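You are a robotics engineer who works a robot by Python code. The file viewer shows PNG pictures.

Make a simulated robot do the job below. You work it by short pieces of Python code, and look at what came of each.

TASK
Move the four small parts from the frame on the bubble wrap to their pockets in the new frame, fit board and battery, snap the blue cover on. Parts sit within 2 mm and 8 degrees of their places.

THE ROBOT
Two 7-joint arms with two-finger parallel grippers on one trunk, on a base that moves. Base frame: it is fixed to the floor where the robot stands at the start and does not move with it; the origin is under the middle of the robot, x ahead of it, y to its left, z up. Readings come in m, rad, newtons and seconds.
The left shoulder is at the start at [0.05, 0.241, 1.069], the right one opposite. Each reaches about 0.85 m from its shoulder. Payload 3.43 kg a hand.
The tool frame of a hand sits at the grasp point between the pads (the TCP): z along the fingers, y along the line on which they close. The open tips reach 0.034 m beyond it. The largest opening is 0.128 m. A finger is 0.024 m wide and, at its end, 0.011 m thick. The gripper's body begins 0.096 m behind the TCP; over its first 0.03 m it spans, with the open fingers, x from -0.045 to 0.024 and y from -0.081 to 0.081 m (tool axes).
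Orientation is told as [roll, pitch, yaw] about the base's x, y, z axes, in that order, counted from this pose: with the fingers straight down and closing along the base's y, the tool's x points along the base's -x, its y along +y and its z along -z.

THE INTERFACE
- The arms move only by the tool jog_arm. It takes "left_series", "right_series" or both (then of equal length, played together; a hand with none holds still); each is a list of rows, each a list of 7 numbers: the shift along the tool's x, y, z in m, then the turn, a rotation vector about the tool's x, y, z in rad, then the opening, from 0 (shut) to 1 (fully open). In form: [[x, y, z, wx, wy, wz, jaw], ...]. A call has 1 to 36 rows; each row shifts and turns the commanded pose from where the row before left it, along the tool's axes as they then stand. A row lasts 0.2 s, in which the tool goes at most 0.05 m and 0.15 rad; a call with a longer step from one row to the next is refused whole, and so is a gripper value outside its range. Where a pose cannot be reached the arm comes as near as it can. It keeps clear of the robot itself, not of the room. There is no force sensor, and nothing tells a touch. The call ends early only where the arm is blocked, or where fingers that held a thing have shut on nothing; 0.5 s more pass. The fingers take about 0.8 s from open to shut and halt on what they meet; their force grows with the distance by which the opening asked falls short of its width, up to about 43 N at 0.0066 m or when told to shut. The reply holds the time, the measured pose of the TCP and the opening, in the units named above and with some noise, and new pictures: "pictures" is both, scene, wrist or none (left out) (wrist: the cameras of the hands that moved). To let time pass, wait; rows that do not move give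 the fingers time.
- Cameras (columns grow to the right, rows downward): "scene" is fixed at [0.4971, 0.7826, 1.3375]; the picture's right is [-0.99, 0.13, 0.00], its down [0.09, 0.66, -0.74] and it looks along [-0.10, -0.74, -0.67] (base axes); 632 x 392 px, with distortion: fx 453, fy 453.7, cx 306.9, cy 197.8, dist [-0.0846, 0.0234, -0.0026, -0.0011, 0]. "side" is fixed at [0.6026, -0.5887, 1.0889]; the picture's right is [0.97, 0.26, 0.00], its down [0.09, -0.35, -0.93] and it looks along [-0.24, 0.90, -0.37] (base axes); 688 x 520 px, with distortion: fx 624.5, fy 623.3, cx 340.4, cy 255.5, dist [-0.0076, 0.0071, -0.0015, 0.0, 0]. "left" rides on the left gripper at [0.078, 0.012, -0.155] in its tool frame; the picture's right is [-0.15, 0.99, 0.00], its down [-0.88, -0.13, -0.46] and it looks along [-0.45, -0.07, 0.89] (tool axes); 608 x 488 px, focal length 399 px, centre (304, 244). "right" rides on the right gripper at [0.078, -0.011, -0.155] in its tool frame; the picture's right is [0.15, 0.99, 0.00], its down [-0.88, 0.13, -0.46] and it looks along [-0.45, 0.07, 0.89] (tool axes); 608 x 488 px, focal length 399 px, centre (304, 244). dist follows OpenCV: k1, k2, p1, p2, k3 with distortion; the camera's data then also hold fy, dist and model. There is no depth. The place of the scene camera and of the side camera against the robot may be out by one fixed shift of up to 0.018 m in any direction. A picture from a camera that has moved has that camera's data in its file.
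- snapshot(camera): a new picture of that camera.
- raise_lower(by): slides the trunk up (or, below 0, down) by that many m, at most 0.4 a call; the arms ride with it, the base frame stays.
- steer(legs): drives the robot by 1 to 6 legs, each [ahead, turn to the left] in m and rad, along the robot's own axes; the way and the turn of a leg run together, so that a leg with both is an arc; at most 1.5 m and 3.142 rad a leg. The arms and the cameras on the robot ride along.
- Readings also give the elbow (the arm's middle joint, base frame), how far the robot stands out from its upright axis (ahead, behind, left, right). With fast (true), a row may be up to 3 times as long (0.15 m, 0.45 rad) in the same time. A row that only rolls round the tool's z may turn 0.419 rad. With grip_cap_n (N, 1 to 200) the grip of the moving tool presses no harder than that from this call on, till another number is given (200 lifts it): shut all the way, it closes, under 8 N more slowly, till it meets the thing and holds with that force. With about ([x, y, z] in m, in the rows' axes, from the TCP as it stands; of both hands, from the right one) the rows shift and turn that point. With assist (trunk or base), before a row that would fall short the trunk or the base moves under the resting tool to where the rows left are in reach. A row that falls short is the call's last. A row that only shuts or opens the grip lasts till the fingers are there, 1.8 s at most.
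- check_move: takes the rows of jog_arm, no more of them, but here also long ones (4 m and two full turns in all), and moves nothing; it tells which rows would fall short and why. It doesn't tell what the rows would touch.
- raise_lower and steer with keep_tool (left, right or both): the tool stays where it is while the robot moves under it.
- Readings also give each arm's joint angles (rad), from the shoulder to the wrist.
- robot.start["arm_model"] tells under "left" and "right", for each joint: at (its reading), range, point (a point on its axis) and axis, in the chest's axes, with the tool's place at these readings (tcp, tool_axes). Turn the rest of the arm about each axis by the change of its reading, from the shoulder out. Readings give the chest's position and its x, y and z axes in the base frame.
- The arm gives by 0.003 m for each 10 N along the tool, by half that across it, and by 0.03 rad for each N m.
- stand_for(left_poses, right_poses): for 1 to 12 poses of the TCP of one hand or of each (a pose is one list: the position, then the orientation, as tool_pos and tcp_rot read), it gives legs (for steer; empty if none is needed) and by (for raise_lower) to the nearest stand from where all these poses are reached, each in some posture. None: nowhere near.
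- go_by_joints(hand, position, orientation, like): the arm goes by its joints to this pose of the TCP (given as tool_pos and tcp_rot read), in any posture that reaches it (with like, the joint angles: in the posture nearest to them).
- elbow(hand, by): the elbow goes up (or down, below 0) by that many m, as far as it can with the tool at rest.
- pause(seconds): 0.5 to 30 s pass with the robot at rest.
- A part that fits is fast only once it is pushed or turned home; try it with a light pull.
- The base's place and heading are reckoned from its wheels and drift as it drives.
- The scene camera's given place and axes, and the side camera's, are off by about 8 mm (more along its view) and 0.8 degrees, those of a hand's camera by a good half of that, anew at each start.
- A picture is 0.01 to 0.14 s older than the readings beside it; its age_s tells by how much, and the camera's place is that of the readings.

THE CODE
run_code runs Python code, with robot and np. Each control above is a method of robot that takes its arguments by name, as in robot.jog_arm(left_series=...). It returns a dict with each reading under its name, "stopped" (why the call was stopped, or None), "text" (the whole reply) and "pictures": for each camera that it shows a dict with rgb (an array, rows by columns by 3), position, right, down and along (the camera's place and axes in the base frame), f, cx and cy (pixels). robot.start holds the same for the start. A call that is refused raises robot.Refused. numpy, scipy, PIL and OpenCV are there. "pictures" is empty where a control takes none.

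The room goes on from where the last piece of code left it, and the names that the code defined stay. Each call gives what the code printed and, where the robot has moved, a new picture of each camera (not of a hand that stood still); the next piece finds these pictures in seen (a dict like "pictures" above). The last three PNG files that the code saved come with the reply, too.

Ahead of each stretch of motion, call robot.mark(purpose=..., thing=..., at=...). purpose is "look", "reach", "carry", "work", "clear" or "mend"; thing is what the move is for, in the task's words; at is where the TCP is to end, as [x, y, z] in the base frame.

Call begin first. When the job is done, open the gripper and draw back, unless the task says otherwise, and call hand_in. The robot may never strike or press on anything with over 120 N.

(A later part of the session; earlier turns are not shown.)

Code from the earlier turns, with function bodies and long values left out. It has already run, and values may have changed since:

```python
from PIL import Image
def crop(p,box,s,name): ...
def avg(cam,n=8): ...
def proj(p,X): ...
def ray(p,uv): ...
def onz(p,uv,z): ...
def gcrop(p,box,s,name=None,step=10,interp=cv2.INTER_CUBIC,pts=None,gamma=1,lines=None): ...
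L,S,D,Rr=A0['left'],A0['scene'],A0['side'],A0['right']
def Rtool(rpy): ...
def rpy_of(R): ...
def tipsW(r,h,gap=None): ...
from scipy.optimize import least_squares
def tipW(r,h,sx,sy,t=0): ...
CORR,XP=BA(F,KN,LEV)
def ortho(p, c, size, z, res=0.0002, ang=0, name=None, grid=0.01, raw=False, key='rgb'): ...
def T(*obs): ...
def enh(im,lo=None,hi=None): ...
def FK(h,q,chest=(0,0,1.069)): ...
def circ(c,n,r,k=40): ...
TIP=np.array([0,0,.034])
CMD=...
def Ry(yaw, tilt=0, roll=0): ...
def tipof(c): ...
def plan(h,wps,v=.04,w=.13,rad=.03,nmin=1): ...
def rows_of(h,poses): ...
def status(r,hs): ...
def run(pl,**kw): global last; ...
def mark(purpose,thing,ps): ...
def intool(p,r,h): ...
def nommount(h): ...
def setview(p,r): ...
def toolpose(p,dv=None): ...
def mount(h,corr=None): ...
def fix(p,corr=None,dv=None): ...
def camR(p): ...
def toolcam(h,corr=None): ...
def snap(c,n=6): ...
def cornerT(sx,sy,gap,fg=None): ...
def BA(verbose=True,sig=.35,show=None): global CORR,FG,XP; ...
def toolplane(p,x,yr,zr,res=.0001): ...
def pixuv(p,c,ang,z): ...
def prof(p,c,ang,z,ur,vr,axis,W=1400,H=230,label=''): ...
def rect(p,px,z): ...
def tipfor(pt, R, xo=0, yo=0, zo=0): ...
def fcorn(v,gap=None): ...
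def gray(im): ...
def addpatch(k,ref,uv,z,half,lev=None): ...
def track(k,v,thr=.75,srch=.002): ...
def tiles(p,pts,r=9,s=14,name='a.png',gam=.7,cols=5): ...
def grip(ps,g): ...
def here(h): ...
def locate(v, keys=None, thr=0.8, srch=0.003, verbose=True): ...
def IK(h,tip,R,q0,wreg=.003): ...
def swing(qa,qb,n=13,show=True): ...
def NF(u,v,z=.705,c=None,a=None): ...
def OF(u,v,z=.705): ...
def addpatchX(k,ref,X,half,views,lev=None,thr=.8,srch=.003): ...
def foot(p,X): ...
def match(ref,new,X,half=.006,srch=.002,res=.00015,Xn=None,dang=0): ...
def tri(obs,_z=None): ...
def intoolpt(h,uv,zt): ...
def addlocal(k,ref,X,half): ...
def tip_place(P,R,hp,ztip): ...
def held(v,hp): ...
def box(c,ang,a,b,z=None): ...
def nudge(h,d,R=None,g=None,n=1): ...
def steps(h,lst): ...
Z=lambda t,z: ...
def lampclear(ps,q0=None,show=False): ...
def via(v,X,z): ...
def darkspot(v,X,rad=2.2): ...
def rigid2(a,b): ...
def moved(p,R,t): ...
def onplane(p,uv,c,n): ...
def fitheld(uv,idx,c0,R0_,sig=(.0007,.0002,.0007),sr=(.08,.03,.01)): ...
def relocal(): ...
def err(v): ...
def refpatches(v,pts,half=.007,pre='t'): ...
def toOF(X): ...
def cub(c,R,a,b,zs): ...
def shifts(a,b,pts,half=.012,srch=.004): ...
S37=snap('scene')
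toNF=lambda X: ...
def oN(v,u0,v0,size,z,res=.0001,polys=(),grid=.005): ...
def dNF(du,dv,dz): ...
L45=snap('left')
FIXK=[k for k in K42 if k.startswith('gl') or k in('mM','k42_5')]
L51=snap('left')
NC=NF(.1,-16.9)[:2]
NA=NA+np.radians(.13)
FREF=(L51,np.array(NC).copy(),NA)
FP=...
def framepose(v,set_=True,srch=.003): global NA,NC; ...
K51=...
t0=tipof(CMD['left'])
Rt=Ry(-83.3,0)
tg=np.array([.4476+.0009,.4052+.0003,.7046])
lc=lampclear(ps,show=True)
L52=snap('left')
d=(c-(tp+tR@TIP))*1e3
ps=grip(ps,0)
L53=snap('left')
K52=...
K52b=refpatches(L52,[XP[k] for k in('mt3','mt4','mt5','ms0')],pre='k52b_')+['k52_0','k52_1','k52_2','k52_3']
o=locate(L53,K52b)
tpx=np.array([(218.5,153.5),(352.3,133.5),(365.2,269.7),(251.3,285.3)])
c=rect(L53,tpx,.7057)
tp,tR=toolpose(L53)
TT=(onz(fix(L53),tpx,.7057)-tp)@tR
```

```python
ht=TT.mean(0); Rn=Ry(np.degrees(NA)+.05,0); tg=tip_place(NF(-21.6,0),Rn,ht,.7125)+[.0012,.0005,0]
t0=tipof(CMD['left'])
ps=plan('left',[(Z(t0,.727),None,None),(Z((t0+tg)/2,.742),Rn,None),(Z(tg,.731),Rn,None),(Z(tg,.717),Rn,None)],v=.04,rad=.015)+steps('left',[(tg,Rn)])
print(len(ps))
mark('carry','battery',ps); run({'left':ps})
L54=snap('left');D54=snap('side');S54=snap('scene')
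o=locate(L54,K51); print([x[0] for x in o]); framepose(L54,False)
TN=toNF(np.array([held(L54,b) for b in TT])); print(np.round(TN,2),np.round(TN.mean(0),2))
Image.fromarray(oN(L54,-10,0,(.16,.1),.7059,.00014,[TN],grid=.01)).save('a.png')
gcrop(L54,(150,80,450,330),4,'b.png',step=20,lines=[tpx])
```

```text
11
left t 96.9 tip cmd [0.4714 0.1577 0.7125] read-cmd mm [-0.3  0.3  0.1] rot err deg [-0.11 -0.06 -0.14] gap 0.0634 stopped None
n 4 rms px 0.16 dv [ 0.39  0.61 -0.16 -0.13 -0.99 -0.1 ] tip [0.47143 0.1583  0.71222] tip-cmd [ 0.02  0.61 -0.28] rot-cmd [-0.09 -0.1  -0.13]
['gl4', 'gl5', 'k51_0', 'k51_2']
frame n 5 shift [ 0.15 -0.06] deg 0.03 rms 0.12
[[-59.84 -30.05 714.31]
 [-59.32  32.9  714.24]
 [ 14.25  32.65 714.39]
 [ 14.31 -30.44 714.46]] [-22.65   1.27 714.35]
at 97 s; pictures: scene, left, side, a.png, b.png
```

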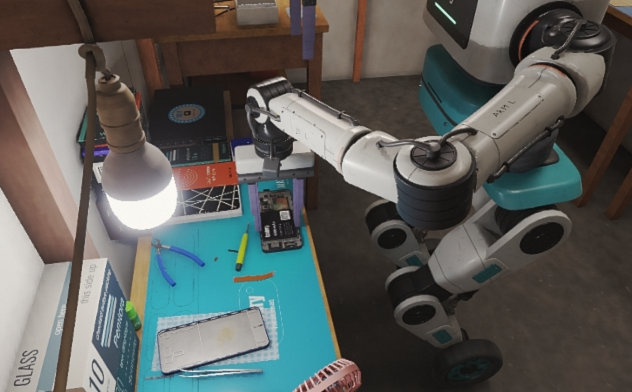

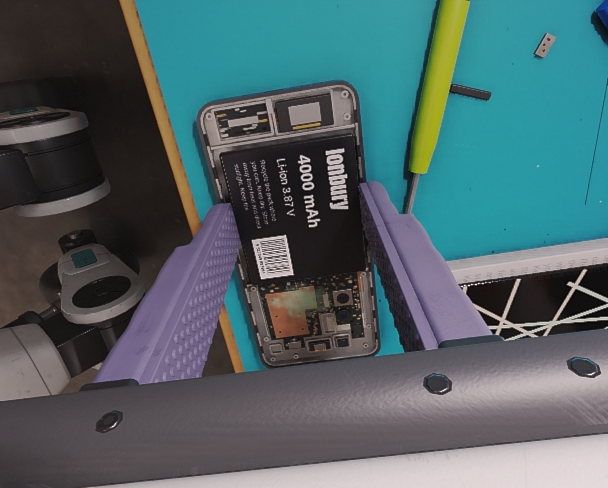

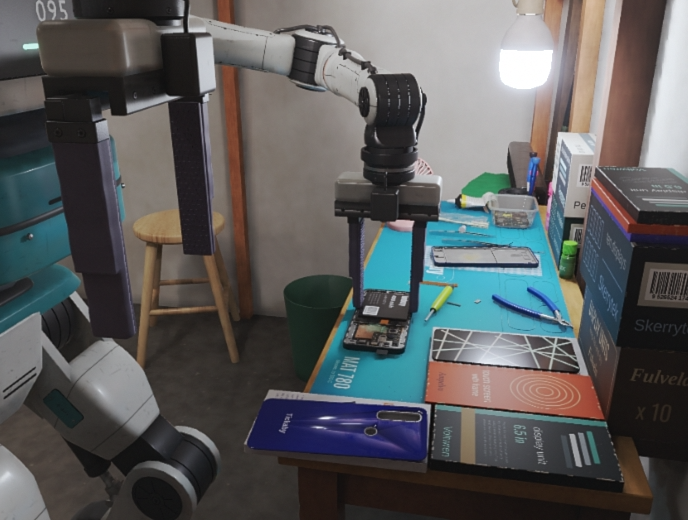

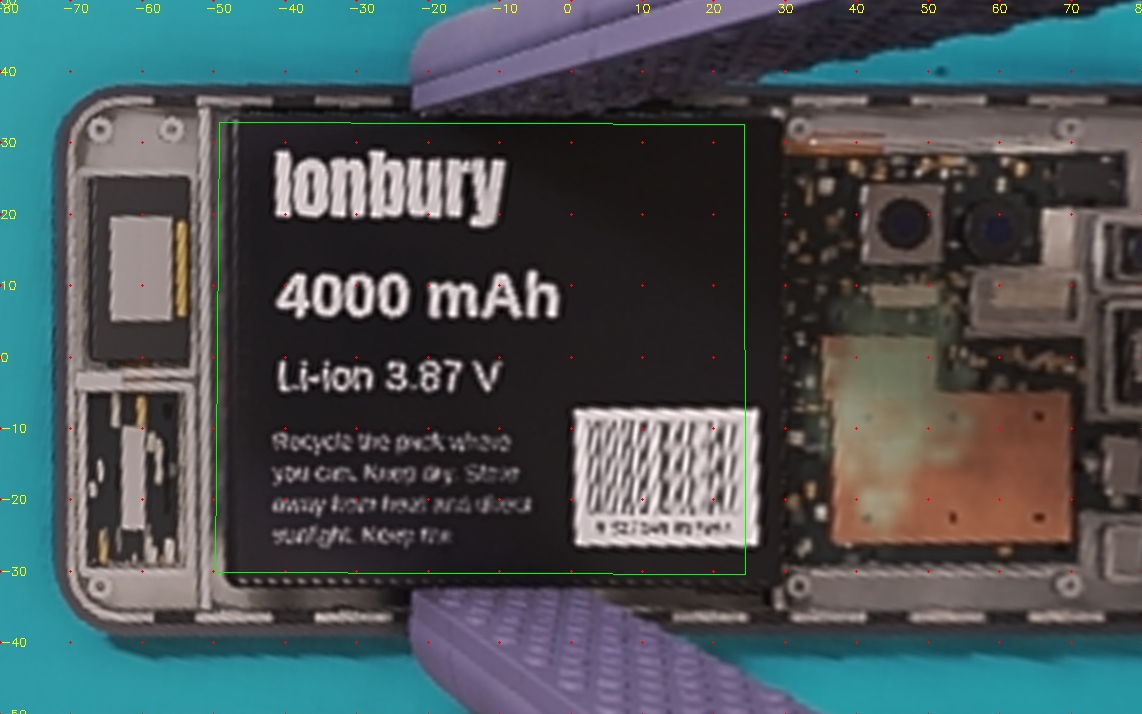

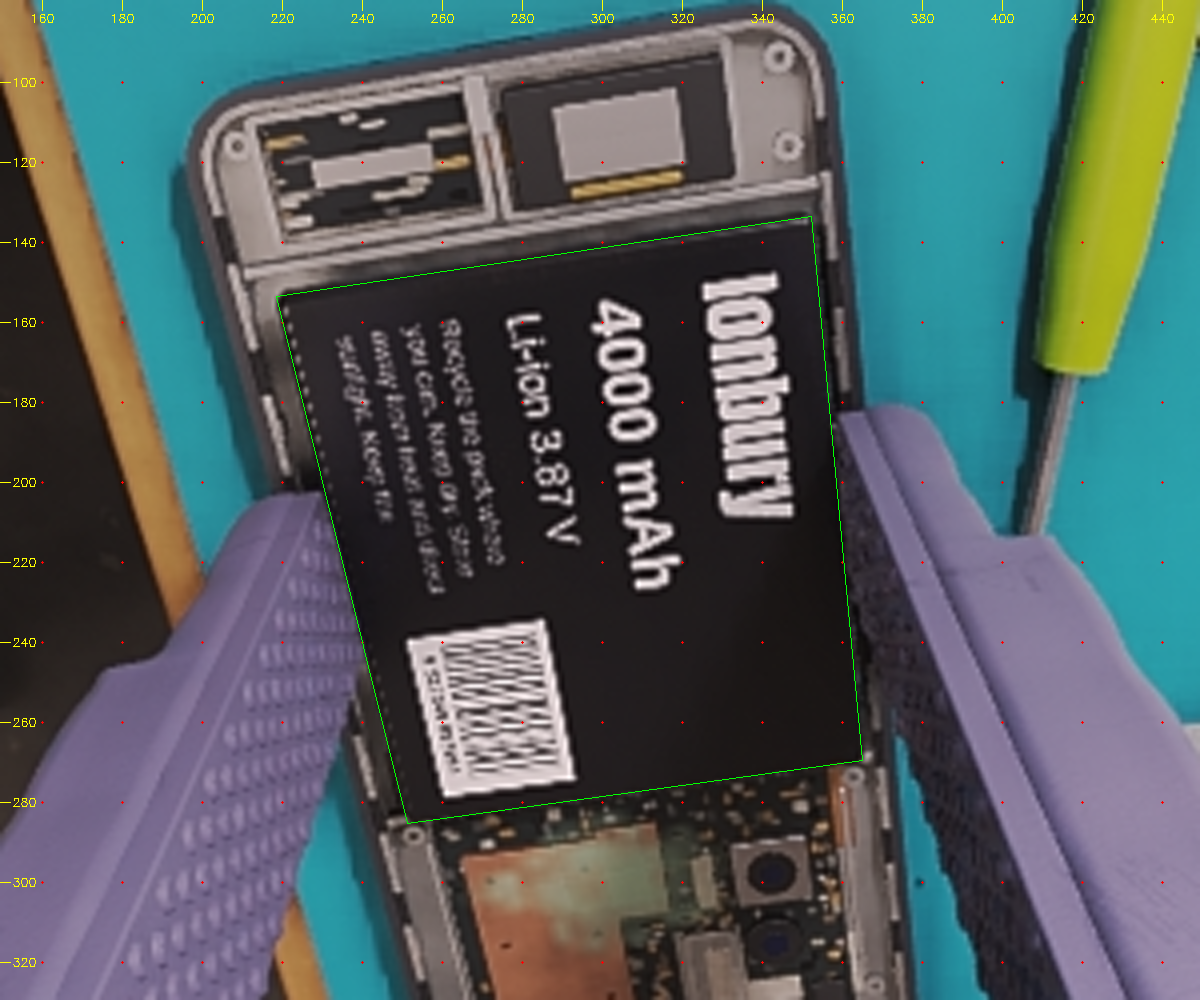

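```python
K54=['gl4','gl5','k51_0']+refpatches(L54,[onz(fix(L54),np.array(u,float),z) for u,z in [((545,45),.7027),((417,171),.709),((540,165),.7017),((500,300),.7155),((560,287),.7155)]],pre='k54_')+refpatches(L54,[NF(-76,32,.706),NF(-76,-32,.706),NF(60,32,.706),NF(60,-32,.706),NF(-63,-3,.7065)],half=.005,pre='k54f_')
ps=nudge('left',dNF(.9,-1.0,-1.5),R=Ry(np.degrees(NA)+.25,0),n=2)
mark('carry','battery',ps); run({'left':ps})
L55=snap('left'); o=locate(L55,K54); framepose(L55,False)
TN=toNF(np.array([held(L55,b) for b in TT])); print(np.round(TN,2),np.round(TN.mean(0),2))
```

```text
left t 97.6 tip cmd [0.4705 0.1567 0.711 ] read-cmd mm [0.7 0.6 1.5] rot err deg [-0.05 -0.12  0.06] gap 0.0634 stopped None
n 13 rms px 0.08 dv [-0.58 -0.09 -1.58  1.1  -0.85  0.05] tip [0.47025 0.15651 0.71024] tip-cmd [-0.21 -0.23 -0.76] rot-cmd [-0.06 -0.18  0.17]
frame n 5 shift [ 0.18 -0.06] deg 0.02 rms 0.11
[[-57.83 -31.64 712.3 ]
 [-57.86  31.3  712.32]
 [ 15.7   31.7  712.43]
 [ 16.31 -31.39 712.41]] [-20.92  -0.01 712.36]
at 98 s; pictures: scene, side
```

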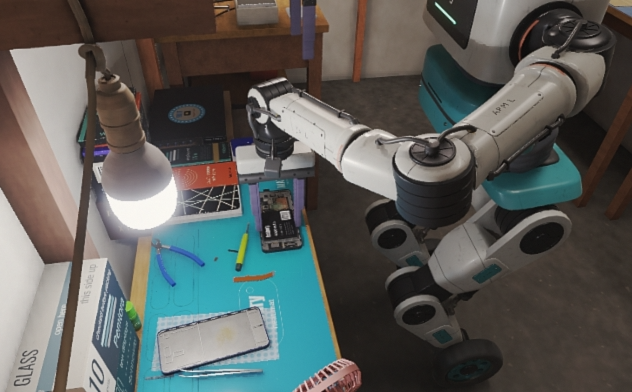

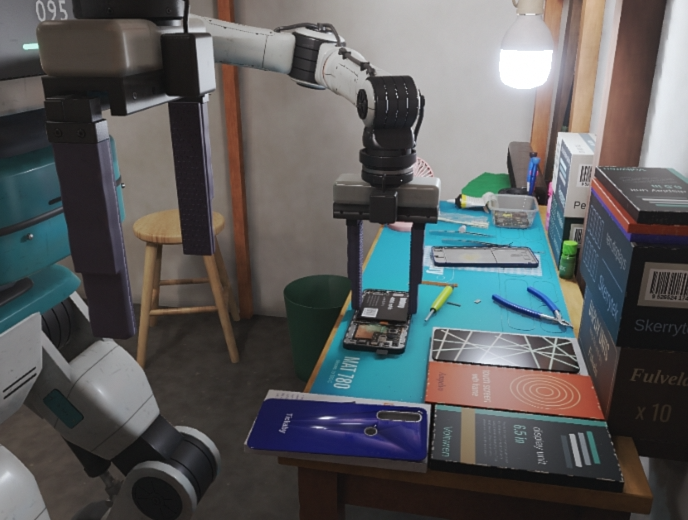

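```python
ps=grip(here('left'),.068)[1:]
mark('carry','battery',ps); run({'left':ps})
L56=snap('left'); D56=snap('side'); o=locate(L56,K54); framepose(L56,False)
Image.fromarray(oN(L56,-10,0,(.16,.1),.7087,.00014,[TN],grid=.01)).save('a.png')
gcrop(D56,(335,280,435,370),10,'b.png')
```

```text
left t 98.1 tip cmd [0.4705 0.1567 0.711 ] read-cmd mm [0.8 0.6 1.6] rot err deg [-0.05 -0.12  0.17] gap 0.0676 stopped None
n 12 rms px 0.09 dv [-0.59 -0.16 -1.63  0.83 -0.75 -0.74] tip [0.47028 0.15646 0.71025] tip-cmd [-0.18 -0.28 -0.75] rot-cmd [-0.07 -0.17  0.18]
frame n 8 shift [ 0.13 -0.06] deg -0.0 rms 0.1
at 98 s; pictures: scene, left, side, a.png, b.png
```

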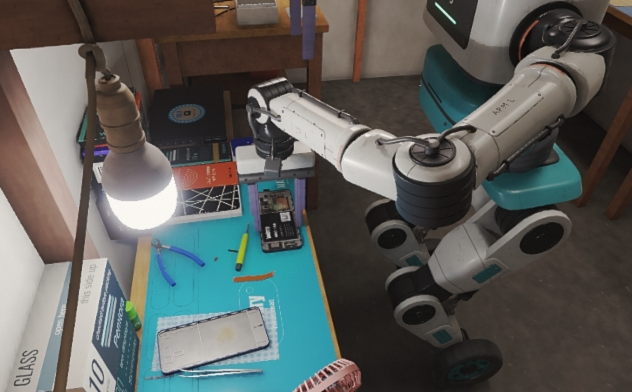

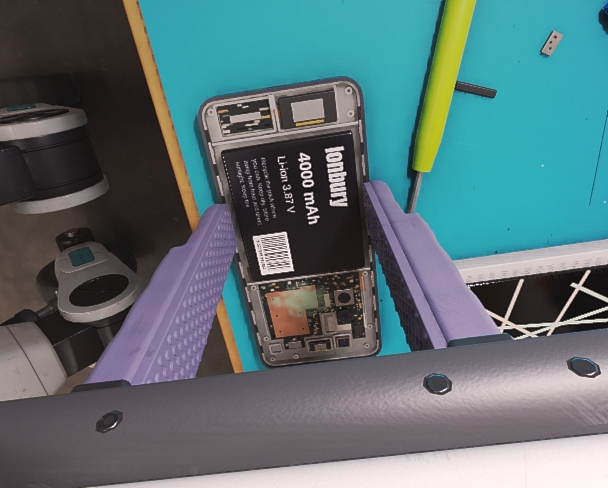

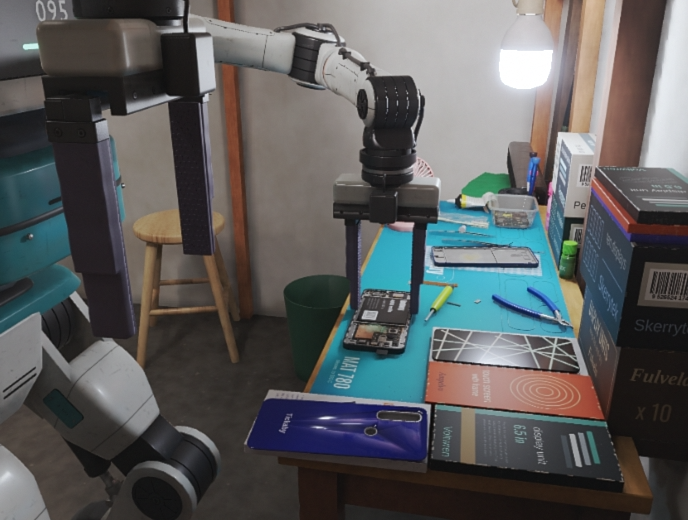

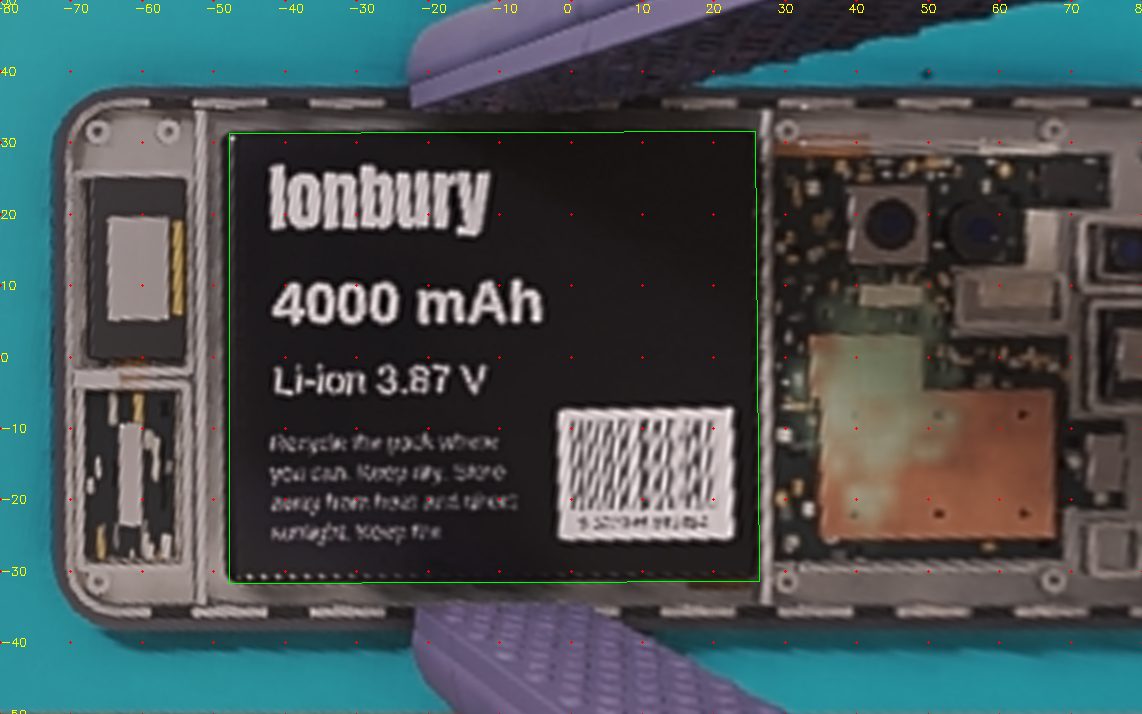

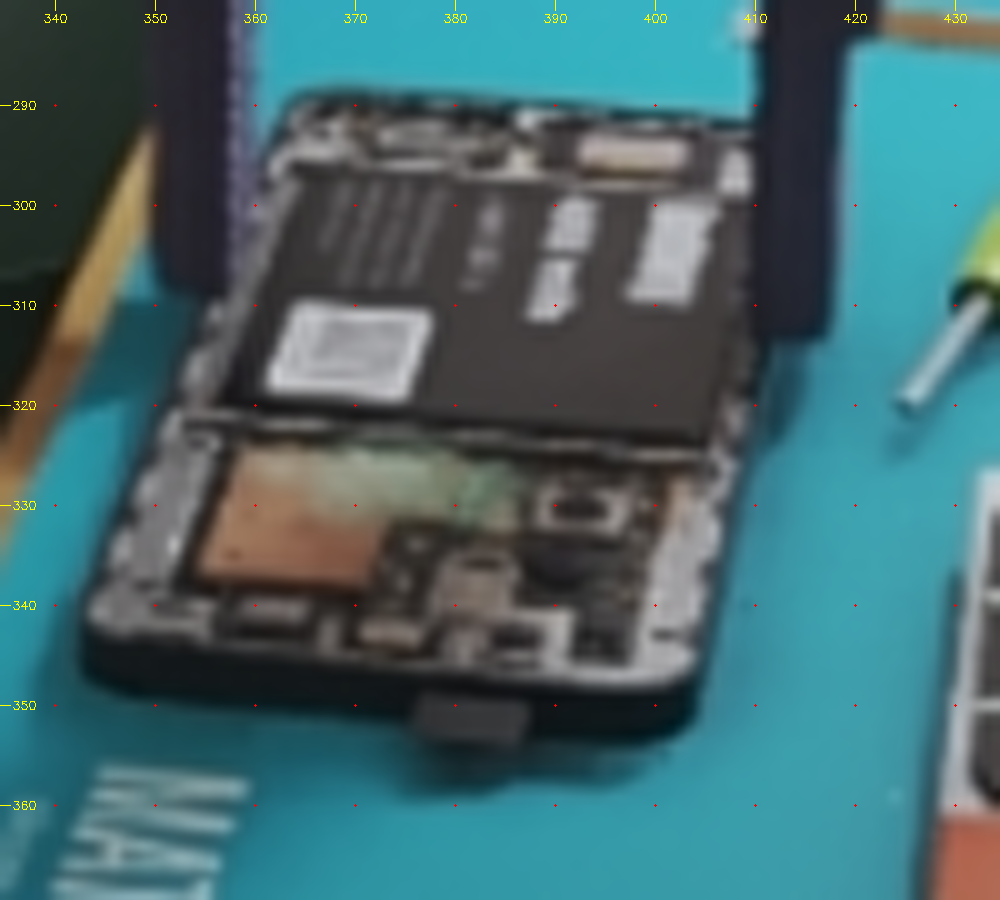

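```python
t0=tipof(CMD['left'])
ps=steps('left',[(Z(t0,.7150),None,.068),(Z(t0,.7150),None,.032)])
mark('work','battery',ps); r=run({'left':ps},grip_cap_n=200)
if abs(r['left_finger_gap']-.032)<.002:
    ps=steps('left',[(Z(t0,.7122),),(Z(t0,.7100),),(Z(t0,.7078),)])
    mark('work','battery',ps); run({'left':ps})
L57=snap('left'); D57=snap('side'); S57=snap('scene'); R57=snap('right'); o=locate(L57,K54); framepose(L57,False)
Image.fromarray(oN(L57,-10,0,(.16,.1),.7087,.00014,[TN],grid=.01)).save('a.png')
```

```text
left t 99.0 tip cmd [0.4705 0.1567 0.715 ] read-cmd mm [-0.2 -0.2  1.6] rot err deg [-0.05 -0.12  0.06] gap 0.0327 stopped None
left t 99.8 tip cmd [0.4705 0.1567 0.7078] read-cmd mm [-1.3 -1.8  3.4] rot err deg [-0.05 -0.12  0.17] gap 0.0327 stopped None
n 12 rms px 0.09 dv [ 0.28  0.92 -1.03  0.56 -1.   -0.7 ] tip [0.46937 0.15637 0.70942] tip-cmd [-1.09 -0.37  1.62] rot-cmd [-0.07 -0.17  0.18]
frame n 7 shift [ 0.15 -0.07] deg -0.03 rms 0.1
at 100 s; pictures: scene, left, side, a.png
```

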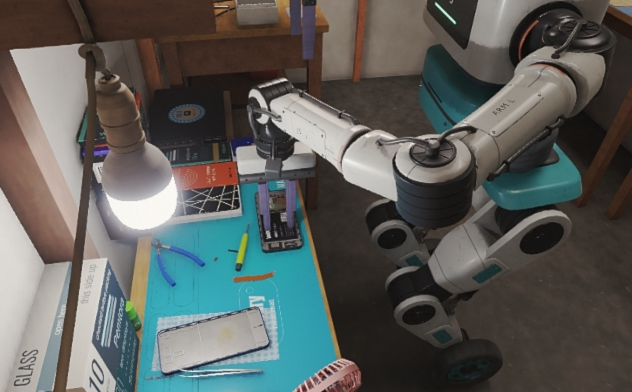

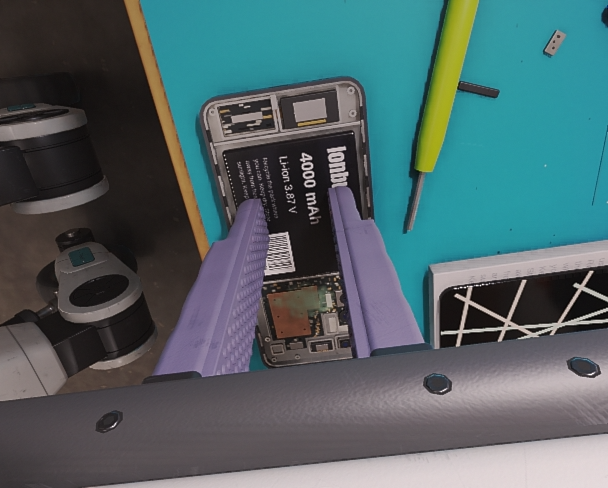

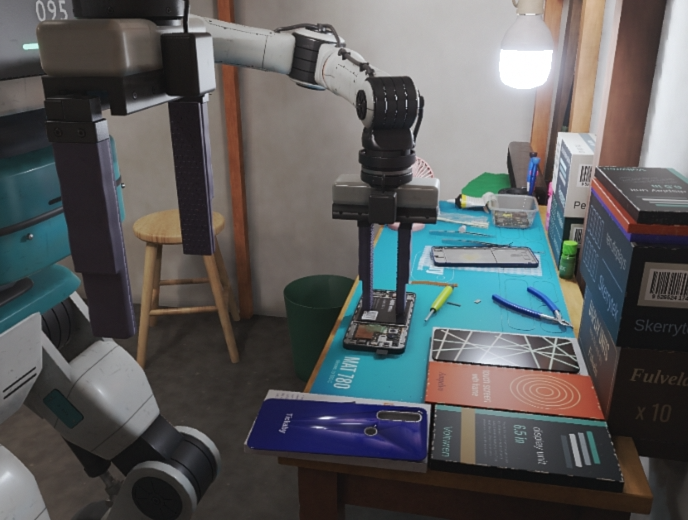

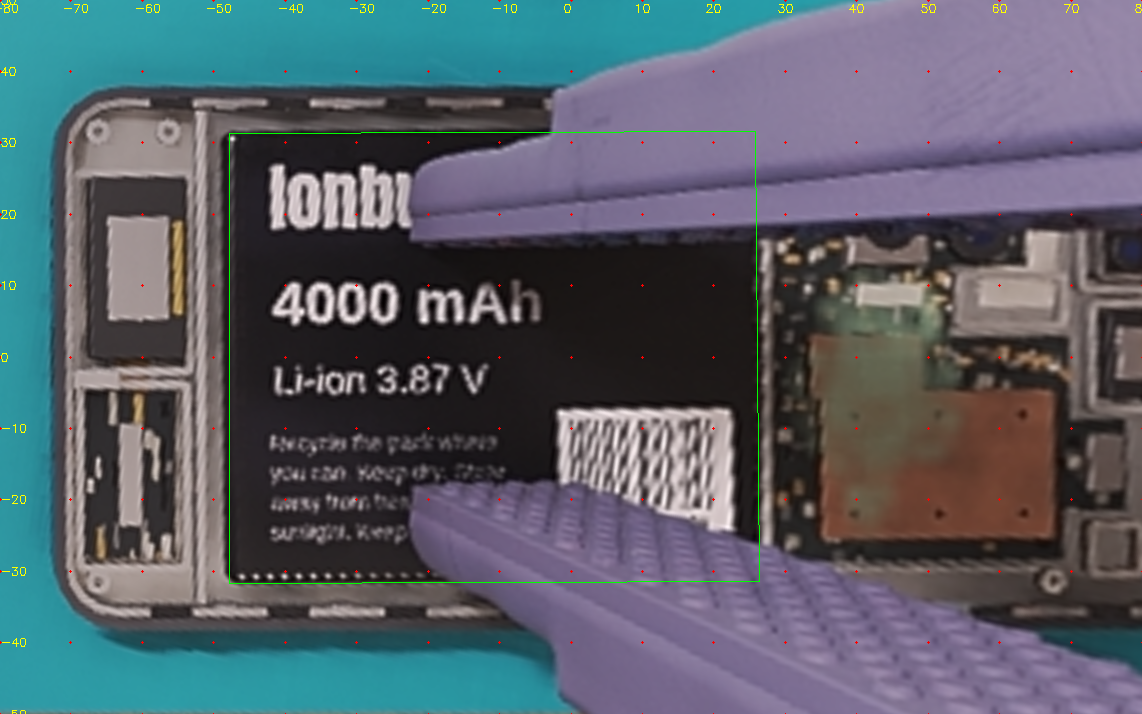

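```python
CC=np.array([.478,-.114]); CA=np.radians(5)
ims=[ortho(v,CC,(.22,.13),.7125,.00035,ang=CA,grid=.02) for v in (D57,S37,R57,Rr)]
Image.fromarray(np.vstack([np.hstack(ims[:2]),np.hstack(ims[2:])])).save('a.png')
t0=tipof(CMD['left']); Rc=Ry(5,0); tg=np.r_[CC,.73]
ps=plan('left',[(Z(t0,.735),None,None),(Z((t0+tg)/2,.76),Ry(-40),.07),(tg,Rc,.092),(Z(tg,.712),Rc,.092)],w=.145,rad=.02)
print(robot.check_move(left_series=rows_of('left',ps))['text']); lampclear(ps,show=True)
print(CORR)
```

```text
every row is in reach
q end [ 1.34 -0.22 -1.52  0.93  1.33 -1.52  1.25] err 0.0 wrist [ 0.478 -0.114  0.982]
{'scene': array([-0.00095325, -0.00393711,  0.00805952, -0.00020369, -0.00336006,  0.01266118]), 'side': array([ 0.00202577,  0.00687426,  0.00272779, -0.0013139 , -0.00623687, -0.0107557 ]), 'left': array([ 0.00291411, -0.00109919,  0.00027914, -0.00056725, -0.00243683, -0.00705555]), 'right': array([-0.00413408,  0.00601436,  0.00975867, -0.0010995 , -0.00338467, -0.00204557])}
at 100 s; pictures: scene, side, a.png
```

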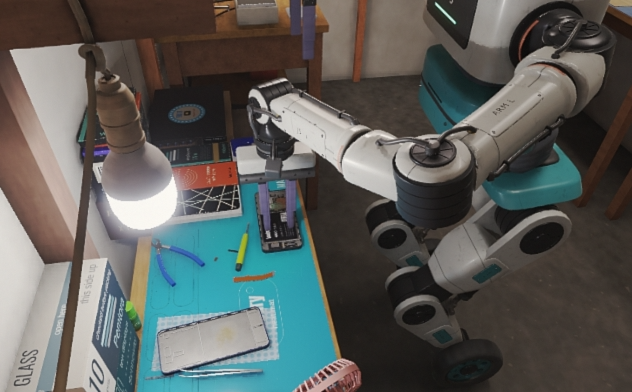

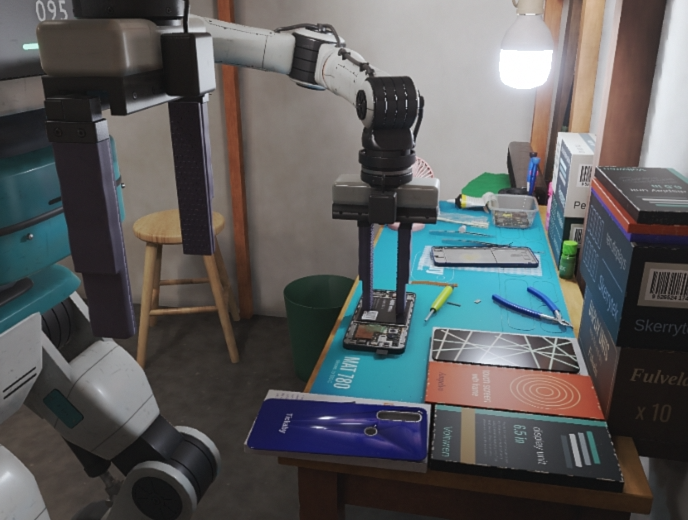

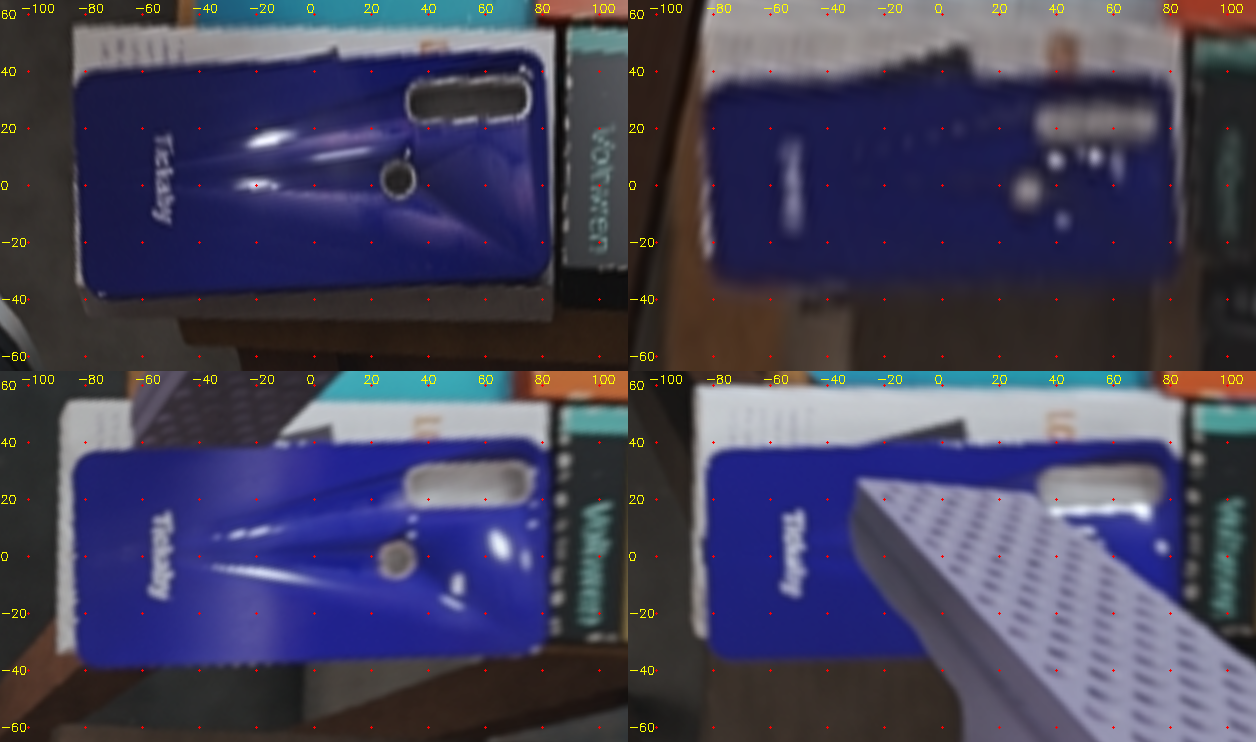

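```python
CA=np.radians(6); Rc=Ry(6,0); tg=np.r_[CC+[.001,.0005],.7215]
ps=plan('left',[(Z(t0,.733),None,None),(Z((t0+tg)/2,.755),Ry(-40),.07),(Z(tg,.738),Rc,.089),(tg,Rc,.089)],w=.145,rad=.015)
pr=plan('right',[(tipof(CMD['right'])+[-.005,-.05,0],None,None)],v=.012)
print(len(ps),len(pr),np.round(ps[0][0]+ps[0][1]@TIP,4))
mark('reach','blue cover',ps); run({'left':ps,'right':pr})
L58=snap('left'); D58=snap('side'); S58=snap('scene'); R58=snap('right')
print(err(L58))
gcrop(L58,(140,50,460,370),3,'a.png',step=20)
gcrop(D58,(235,360,445,480),6,'b.png')
ortho(L58,CC,(.2,.13),.714,.00017,ang=CA,name='c.png')
```

```text
15 7 [0.4705 0.1567 0.721 ]
left t 103.2 tip cmd [ 0.479  -0.1135  0.7215] read-cmd mm [-0.2 -0.8  1.4] rot err deg [-0.16 -0.07  0.02] gap 0.0876 stopped None
right t 103.2 tip cmd [ 0.375 -0.28   0.9  ] read-cmd mm [-0.5 -0.1 -0.4] rot err deg [ 0.01 -0.06  0.16] gap 0.1282 stopped None
[-0.00068133 -0.00060582  0.00064952]
at 103 s; pictures: scene, right, left, side, a.png, b.png, c.png
```

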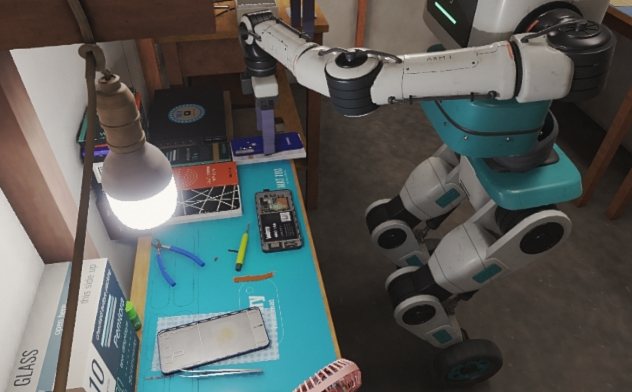

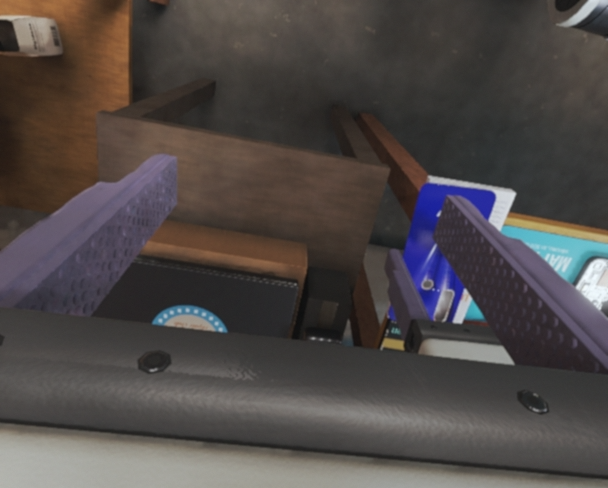

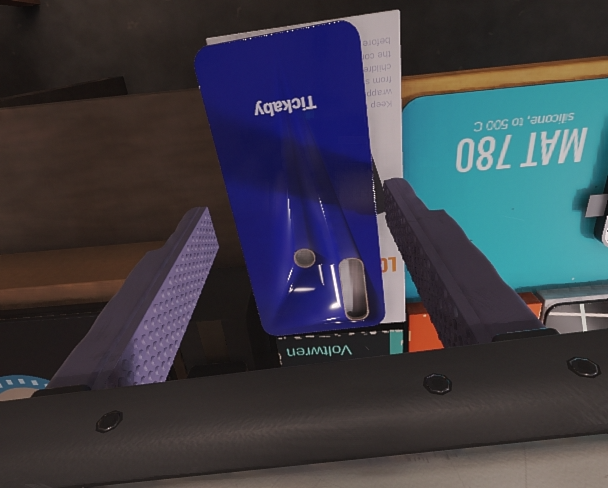

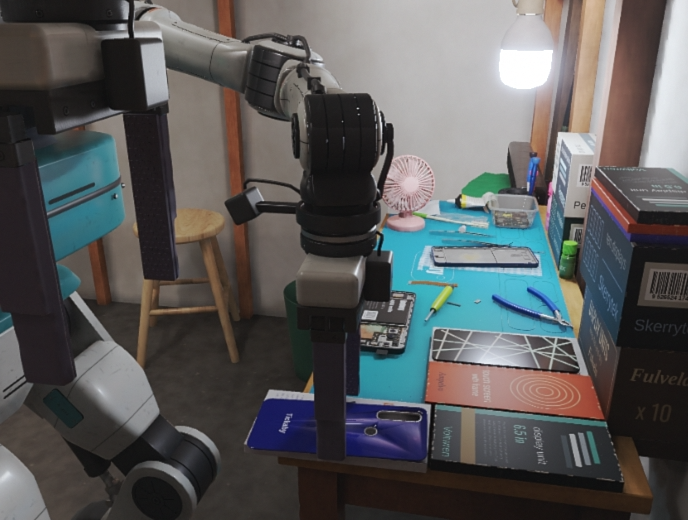

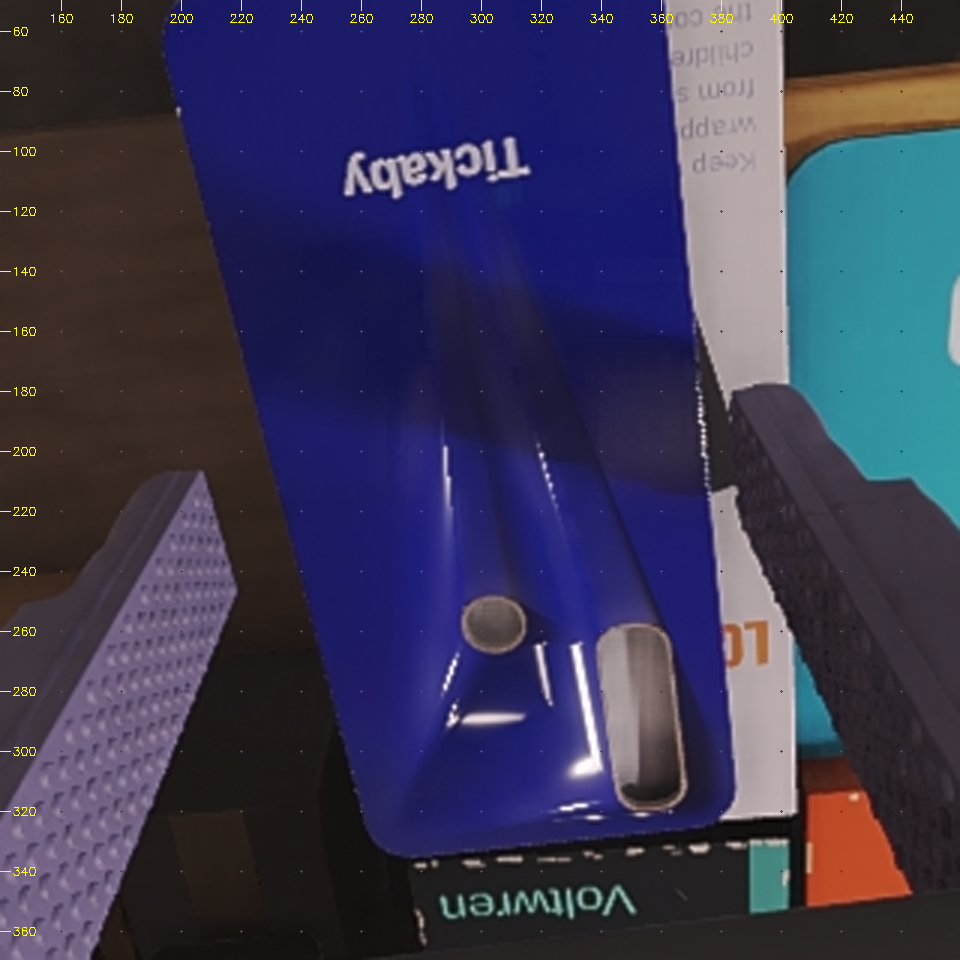

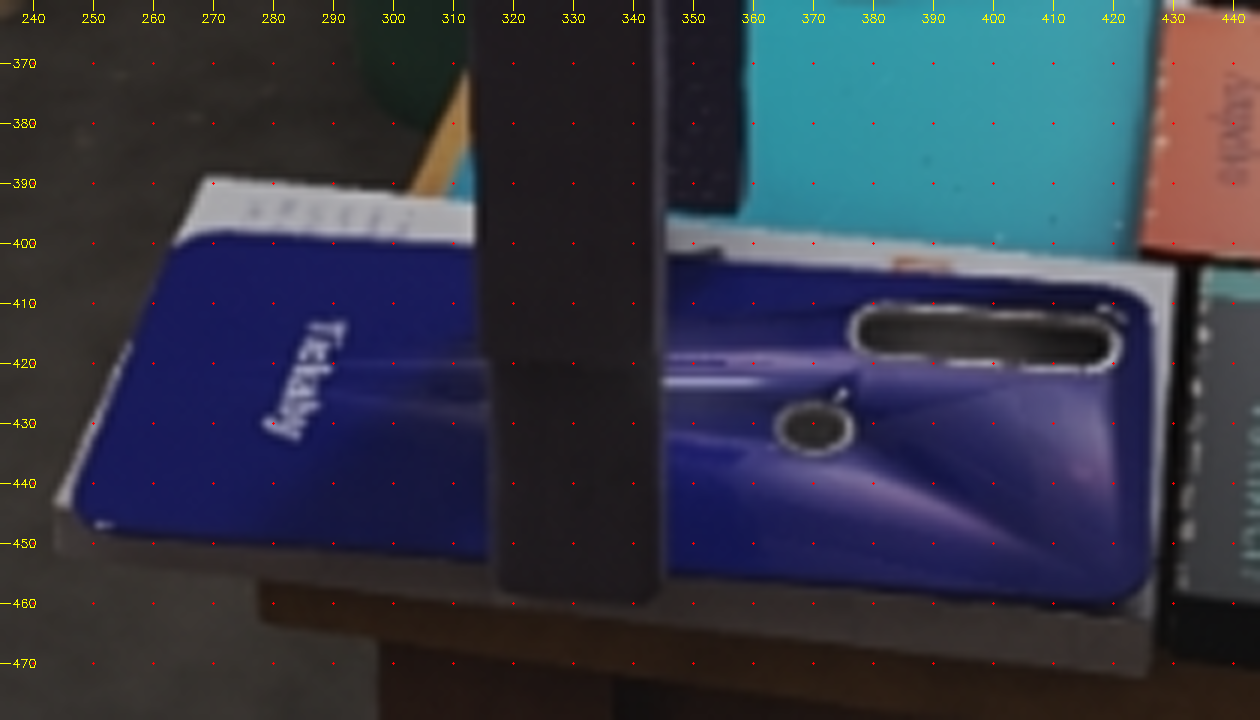

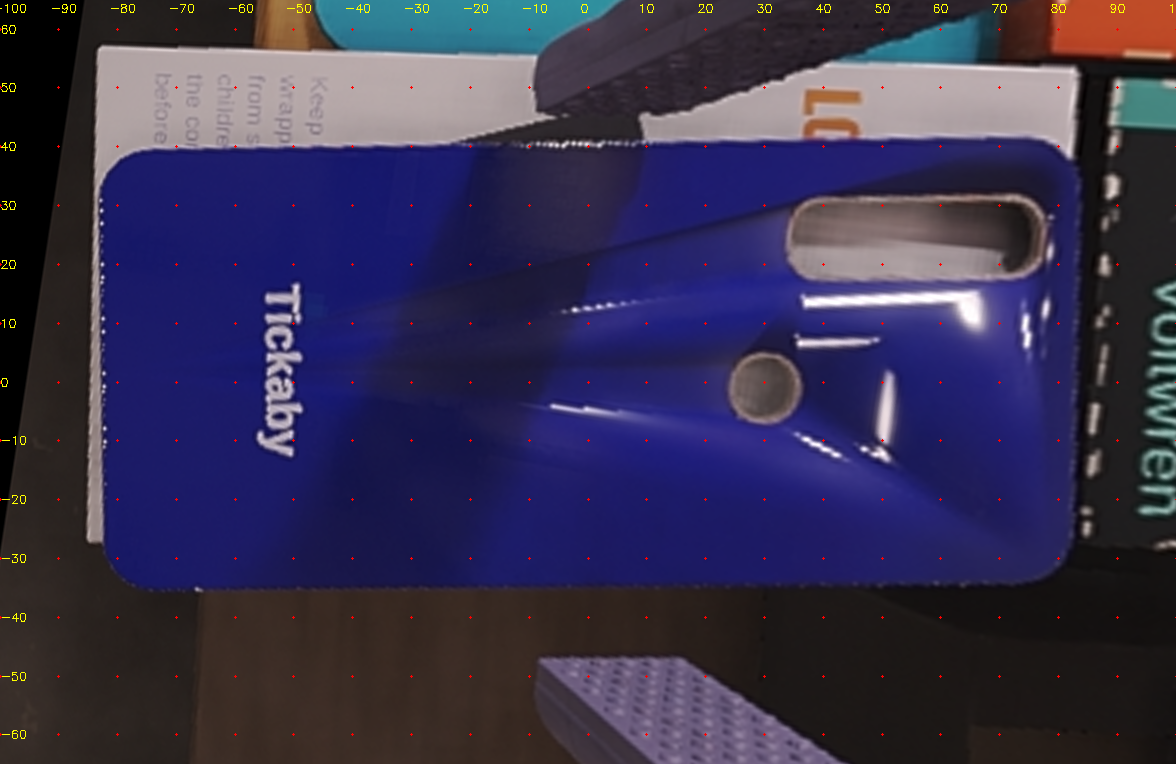

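```python
KM=refpatches(L45,[onz(fix(L45),np.array(u,float),.7017) for u in [(274,311),(278,330),(283,357),(255,330)]],pre='km_')
o=locate(L58,['mM','k42_5']+KM); print([x[0] for x in o])
for k,X,m in o: print(k,np.round(proj(fix(L58),X)-m,2),end='; ')
print()
def tri2(a,b,uv,z,half=.01,srch=.006):
    X=onz(fix(a),np.array(uv,float),z)
    for it in range(2):
        m,s=match(a,b,X,half,srch)
        if m is None: return None
        X=np.array(T((a,uv),(b,tuple(m)))[0]); e=T((a,uv),(b,tuple(m)))[1]; X=onz(fix(a),np.array(uv,float),X[2])
    return np.round(X,4),round(float(s),2),e
for nm,uv,z in [('logo',(285,105),.713),('MAT',(560,148),.7017),('780',(485,155),.7017),('Volt',(320,351),.712)]:
    print(nm,tri2(L58,D57,uv,z,.014),tri2(L58,S37,uv,z,.014))
print('hole',T((L58,(304.3,257.8)),(D57,(370.2,430.7))))
print('box corner',T((L58,(398.5,9.8)),(D57,(268.3,389))))
print('box corner2',T((L58,(405,321)),(D57,(430.7,403.5))))
print('box corner3',T((L58,(206.5,38.5)),(D57,(243.3,443.7))))
print('black',T((L58,(385.5,211)),(D57,(354.8,400.7))))
print('L',T((L58,(395,263.5)),(D57,(388,402.7))))
Image.fromarray(np.hstack([gcrop(L58,(185,0,265,80),7),gcrop(L58,(330,0,410,80),7)])).save('a.png')
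D59=snap('side',16)
Image.fromarray(np.hstack([gcrop(D59,(238,425,288,465),12,gamma=.6),gcrop(D59,(390,440,440,480),12,gamma=.6)])).save('b.png')
```

```text
n 6 rms px 0.11 dv [ 0.32  0.23 -0.12 -0.27  0.04 -1.75] tip [ 0.47864 -0.11389  0.72203] tip-cmd [-0.36 -0.39  0.53] rot-cmd [-0.24  0.01 -0.06]
['mM', 'k42_5', 'km_0', 'km_1', 'km_2', 'km_3']
mM [-0.28  0.18]; k42_5 [ 0.13 -0.08]; km_0 [0.02 0.02]; km_1 [ 0.06 -0.01]; km_2 [-0.01 -0.03]; km_3 [ 0.02 -0.05]; 
logo (array([ 0.426 , -0.1168,  0.7137]), 0.94, [array([-0.2, -0.4]), array([ 0.2, -0. ])]) (array([ 0.4261, -0.1168,  0.7131]), 0.98, [array([ 0. , -0.4]), array([-0.1, -0. ])])
MAT (array([0.4561, 0.0248, 0.7017]), 0.92, [array([-0.2, -0.2]), array([ 0.1, -0.1])]) None
780 (array([ 0.4579, -0.0138,  0.7016]), 0.95, [array([-0.2, -0.3]), array([ 0.1, -0.1])]) (array([ 0.4579, -0.0138,  0.7017]), 0.9, [array([ 0. , -0.1]), array([-0., -0.])])
Volt (array([ 0.5788, -0.1049,  0.712 ]), 0.71, [array([-0., -0.]), array([ 0., -0.])]) (array([ 0.5787, -0.1049,  0.7121]), 0.89, [array([ 0.1, -0.4]), array([-0.1, -0.1])])
hole (array([ 0.5078, -0.1117,  0.7146]), [array([-0.1, -0.2]), array([ 0.1, -0.1])])
box corner (array([ 0.3893, -0.0658,  0.7126]), [array([-0.5, -1.4]), array([ 0.6, -0.1])])
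box corner2 (array([ 0.5572, -0.0515,  0.7124]), [array([0.2, 0.3]), array([-0.1,  0.1])])
box corner3 (array([ 0.3961, -0.1506,  0.7081]), [array([-0.6, -1.2]), array([ 0.6, -0. ])])
black (array([ 0.4822, -0.0672,  0.714 ]), [array([0.2, 0.2]), array([-0.1,  0.1])])
L (array([ 0.5153, -0.0602,  0.7125]), [array([-0.1, -0.2]), array([ 0.1, -0.1])])
at 103 s; pictures: a.png, b.png
```

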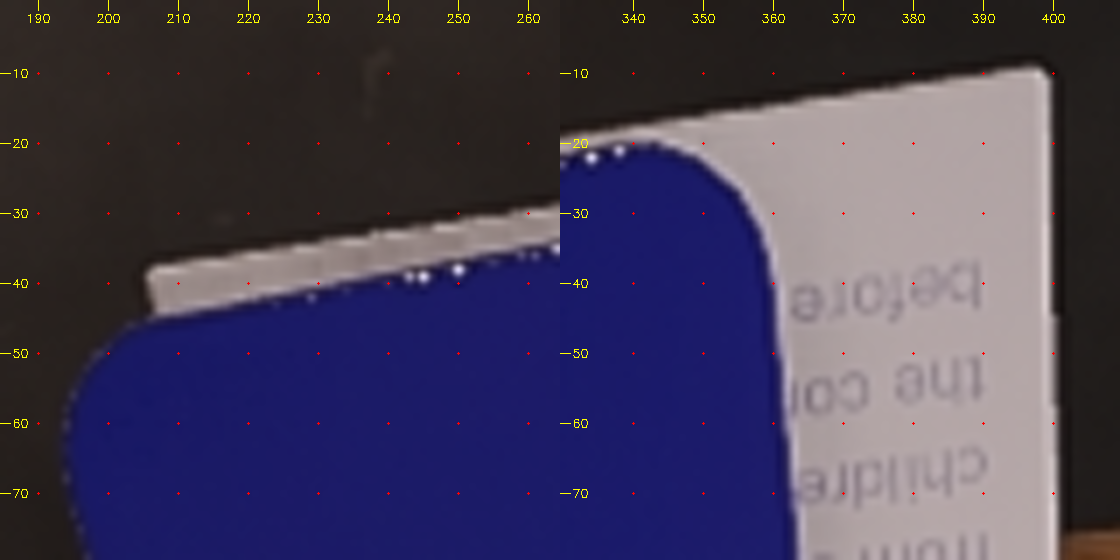

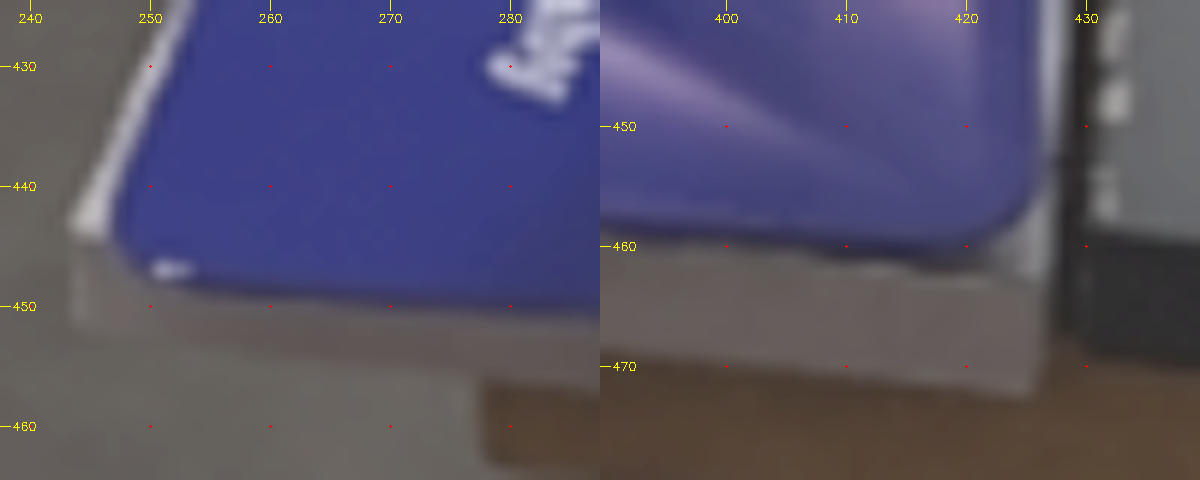

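```python
from scipy.ndimage import map_coordinates
def coverfit(v,c,a,z,show=None):
    q=fix(v); im=v['rgbf'].astype(np.float32); out=[]
    def prof(P):
        m=proj(q,P); return np.stack([map_coordinates(im[...,k],[m[:,1],m[:,0]],order=1) for k in range(3)],-1),m
    ds=np.arange(-2.5,2.51,.05)
    for side,(n,ts,h) in enumerate([((0,1),[-70,-60,-50,-40,-30,30,40,50,60,70],37.6),((0,-1),[-70,-60,-50,-40,-30,30,40,50,60,70],37.6),((1,0),[-24,-16,-8,0,8],82.6),((-1,0),[-20,-12,-4,4,12,20],82.6)]):
        for t in ts:
            uv=[(t,n[1]*(h+d)) if n[1] else (n[0]*(h+d),t) for d in ds]
            col,m=prof(np.array([NF(u,w,z,c,a) for u,w in uv])); f=col[:,2]-col[:,1]*.5-col[:,0]*.5
            fi=f[:12].mean(); fo=f[-10:].mean()
            if fi-fo<15: continue
            i=np.argmax(f<(fi+fo)/2); out.append((side,t,h+ds[i]))
    out=np.array(out); r={}
    for s_ in range(4):
        o_=out[out[:,0]==s_]
        if len(o_)>1: r[s_]=np.polyfit(o_[:,1],o_[:,2],1)
    print({k:(round(float(np.degrees(x[0])),2),round(float(x[1]),2)) for k,x in r.items()})
    cu=(r[2][1]-r[3][1])/2; cv=(r[0][1]-r[1][1])/2; da=(r[0][0]-r[1][0])/2
    print('size',round(r[2][1]+r[3][1],2),round(r[0][1]+r[1][1],2))
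    return NF(cu,cv,z,c,a)[:2],a+da
CC=NF(.6,3.1,0,CC,CA)[:2]; CA=np.radians(6.55)
for i in range(2): CC,CA=coverfit(L58,CC,CA,.7134)
print(CC,np.degrees(CA))
K58=['k42_5']+KM+refpatches(L58,[onz(fix(L58),np.array(u,float),z) for u,z in [((470,155),.7017),((572,150),.7017),((490,125),.7017),((412,103),.7017),((335,350),.712),((395,335),.712),((420,318),.7156)]],pre='k58_')
e=err(L58); Rc=Ry(np.degrees(CA)+.05,0,.25); tg=np.r_[CC,.7137]-e
ps=steps('left',[(Z(tg,.7185),Rc,.084),(Z(tg,.7150),Rc,.080),(tg,Rc,.080)])
mark('reach','blue cover',ps); run({'left':ps})
L59=snap('left'); o=locate(L59,K58); print(np.round(fcorn(L59),4)); print(coverfit(L59,CC,CA,.7134))
gcrop(L59,(140,10,460,370),3,'a.png',step=20)
```

```text
{0: (0.21, 37.82), 1: (0.18, 37.78), 2: (1.54, 83.25), 3: (0.36, 82.74)}
size 165.99 75.6
{0: (0.2, 37.81), 1: (0.2, 37.8), 2: (1.54, 83.01), 3: (0.38, 83.01)}
size 166.01 75.61
[ 0.47851819 -0.11080091] 6.56538497783222
left t 104.1 tip cmd [ 0.4789 -0.1104  0.7132] read-cmd mm [ 0.  -1.6  2.1] rot err deg [-0.01 -0.06 -0.03] gap 0.0805 stopped None
n 9 rms px 0.04 dv [ 0.48  0.16  0.25  0.24 -0.   -1.32] tip [ 0.47889 -0.11141  0.71545] tip-cmd [ 0.01 -1.    2.28] rot-cmd [ 0.06 -0.01 -0.06]
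[[ 0.4952 -0.1507  0.7153]
 [ 0.4859 -0.0694  0.7157]
 [ 0.4719 -0.1534  0.7153]
 [ 0.4625 -0.0721  0.7157]]
{0: (0.27, 37.78), 1: (0.17, 37.88), 2: (1.72, 83.2), 3: (-0.08, 83.03)}
size 166.23 75.66
(array([ 0.47860698, -0.11084354]), 0.11541165859822122)
at 104 s; pictures: scene, left, side, a.png
```

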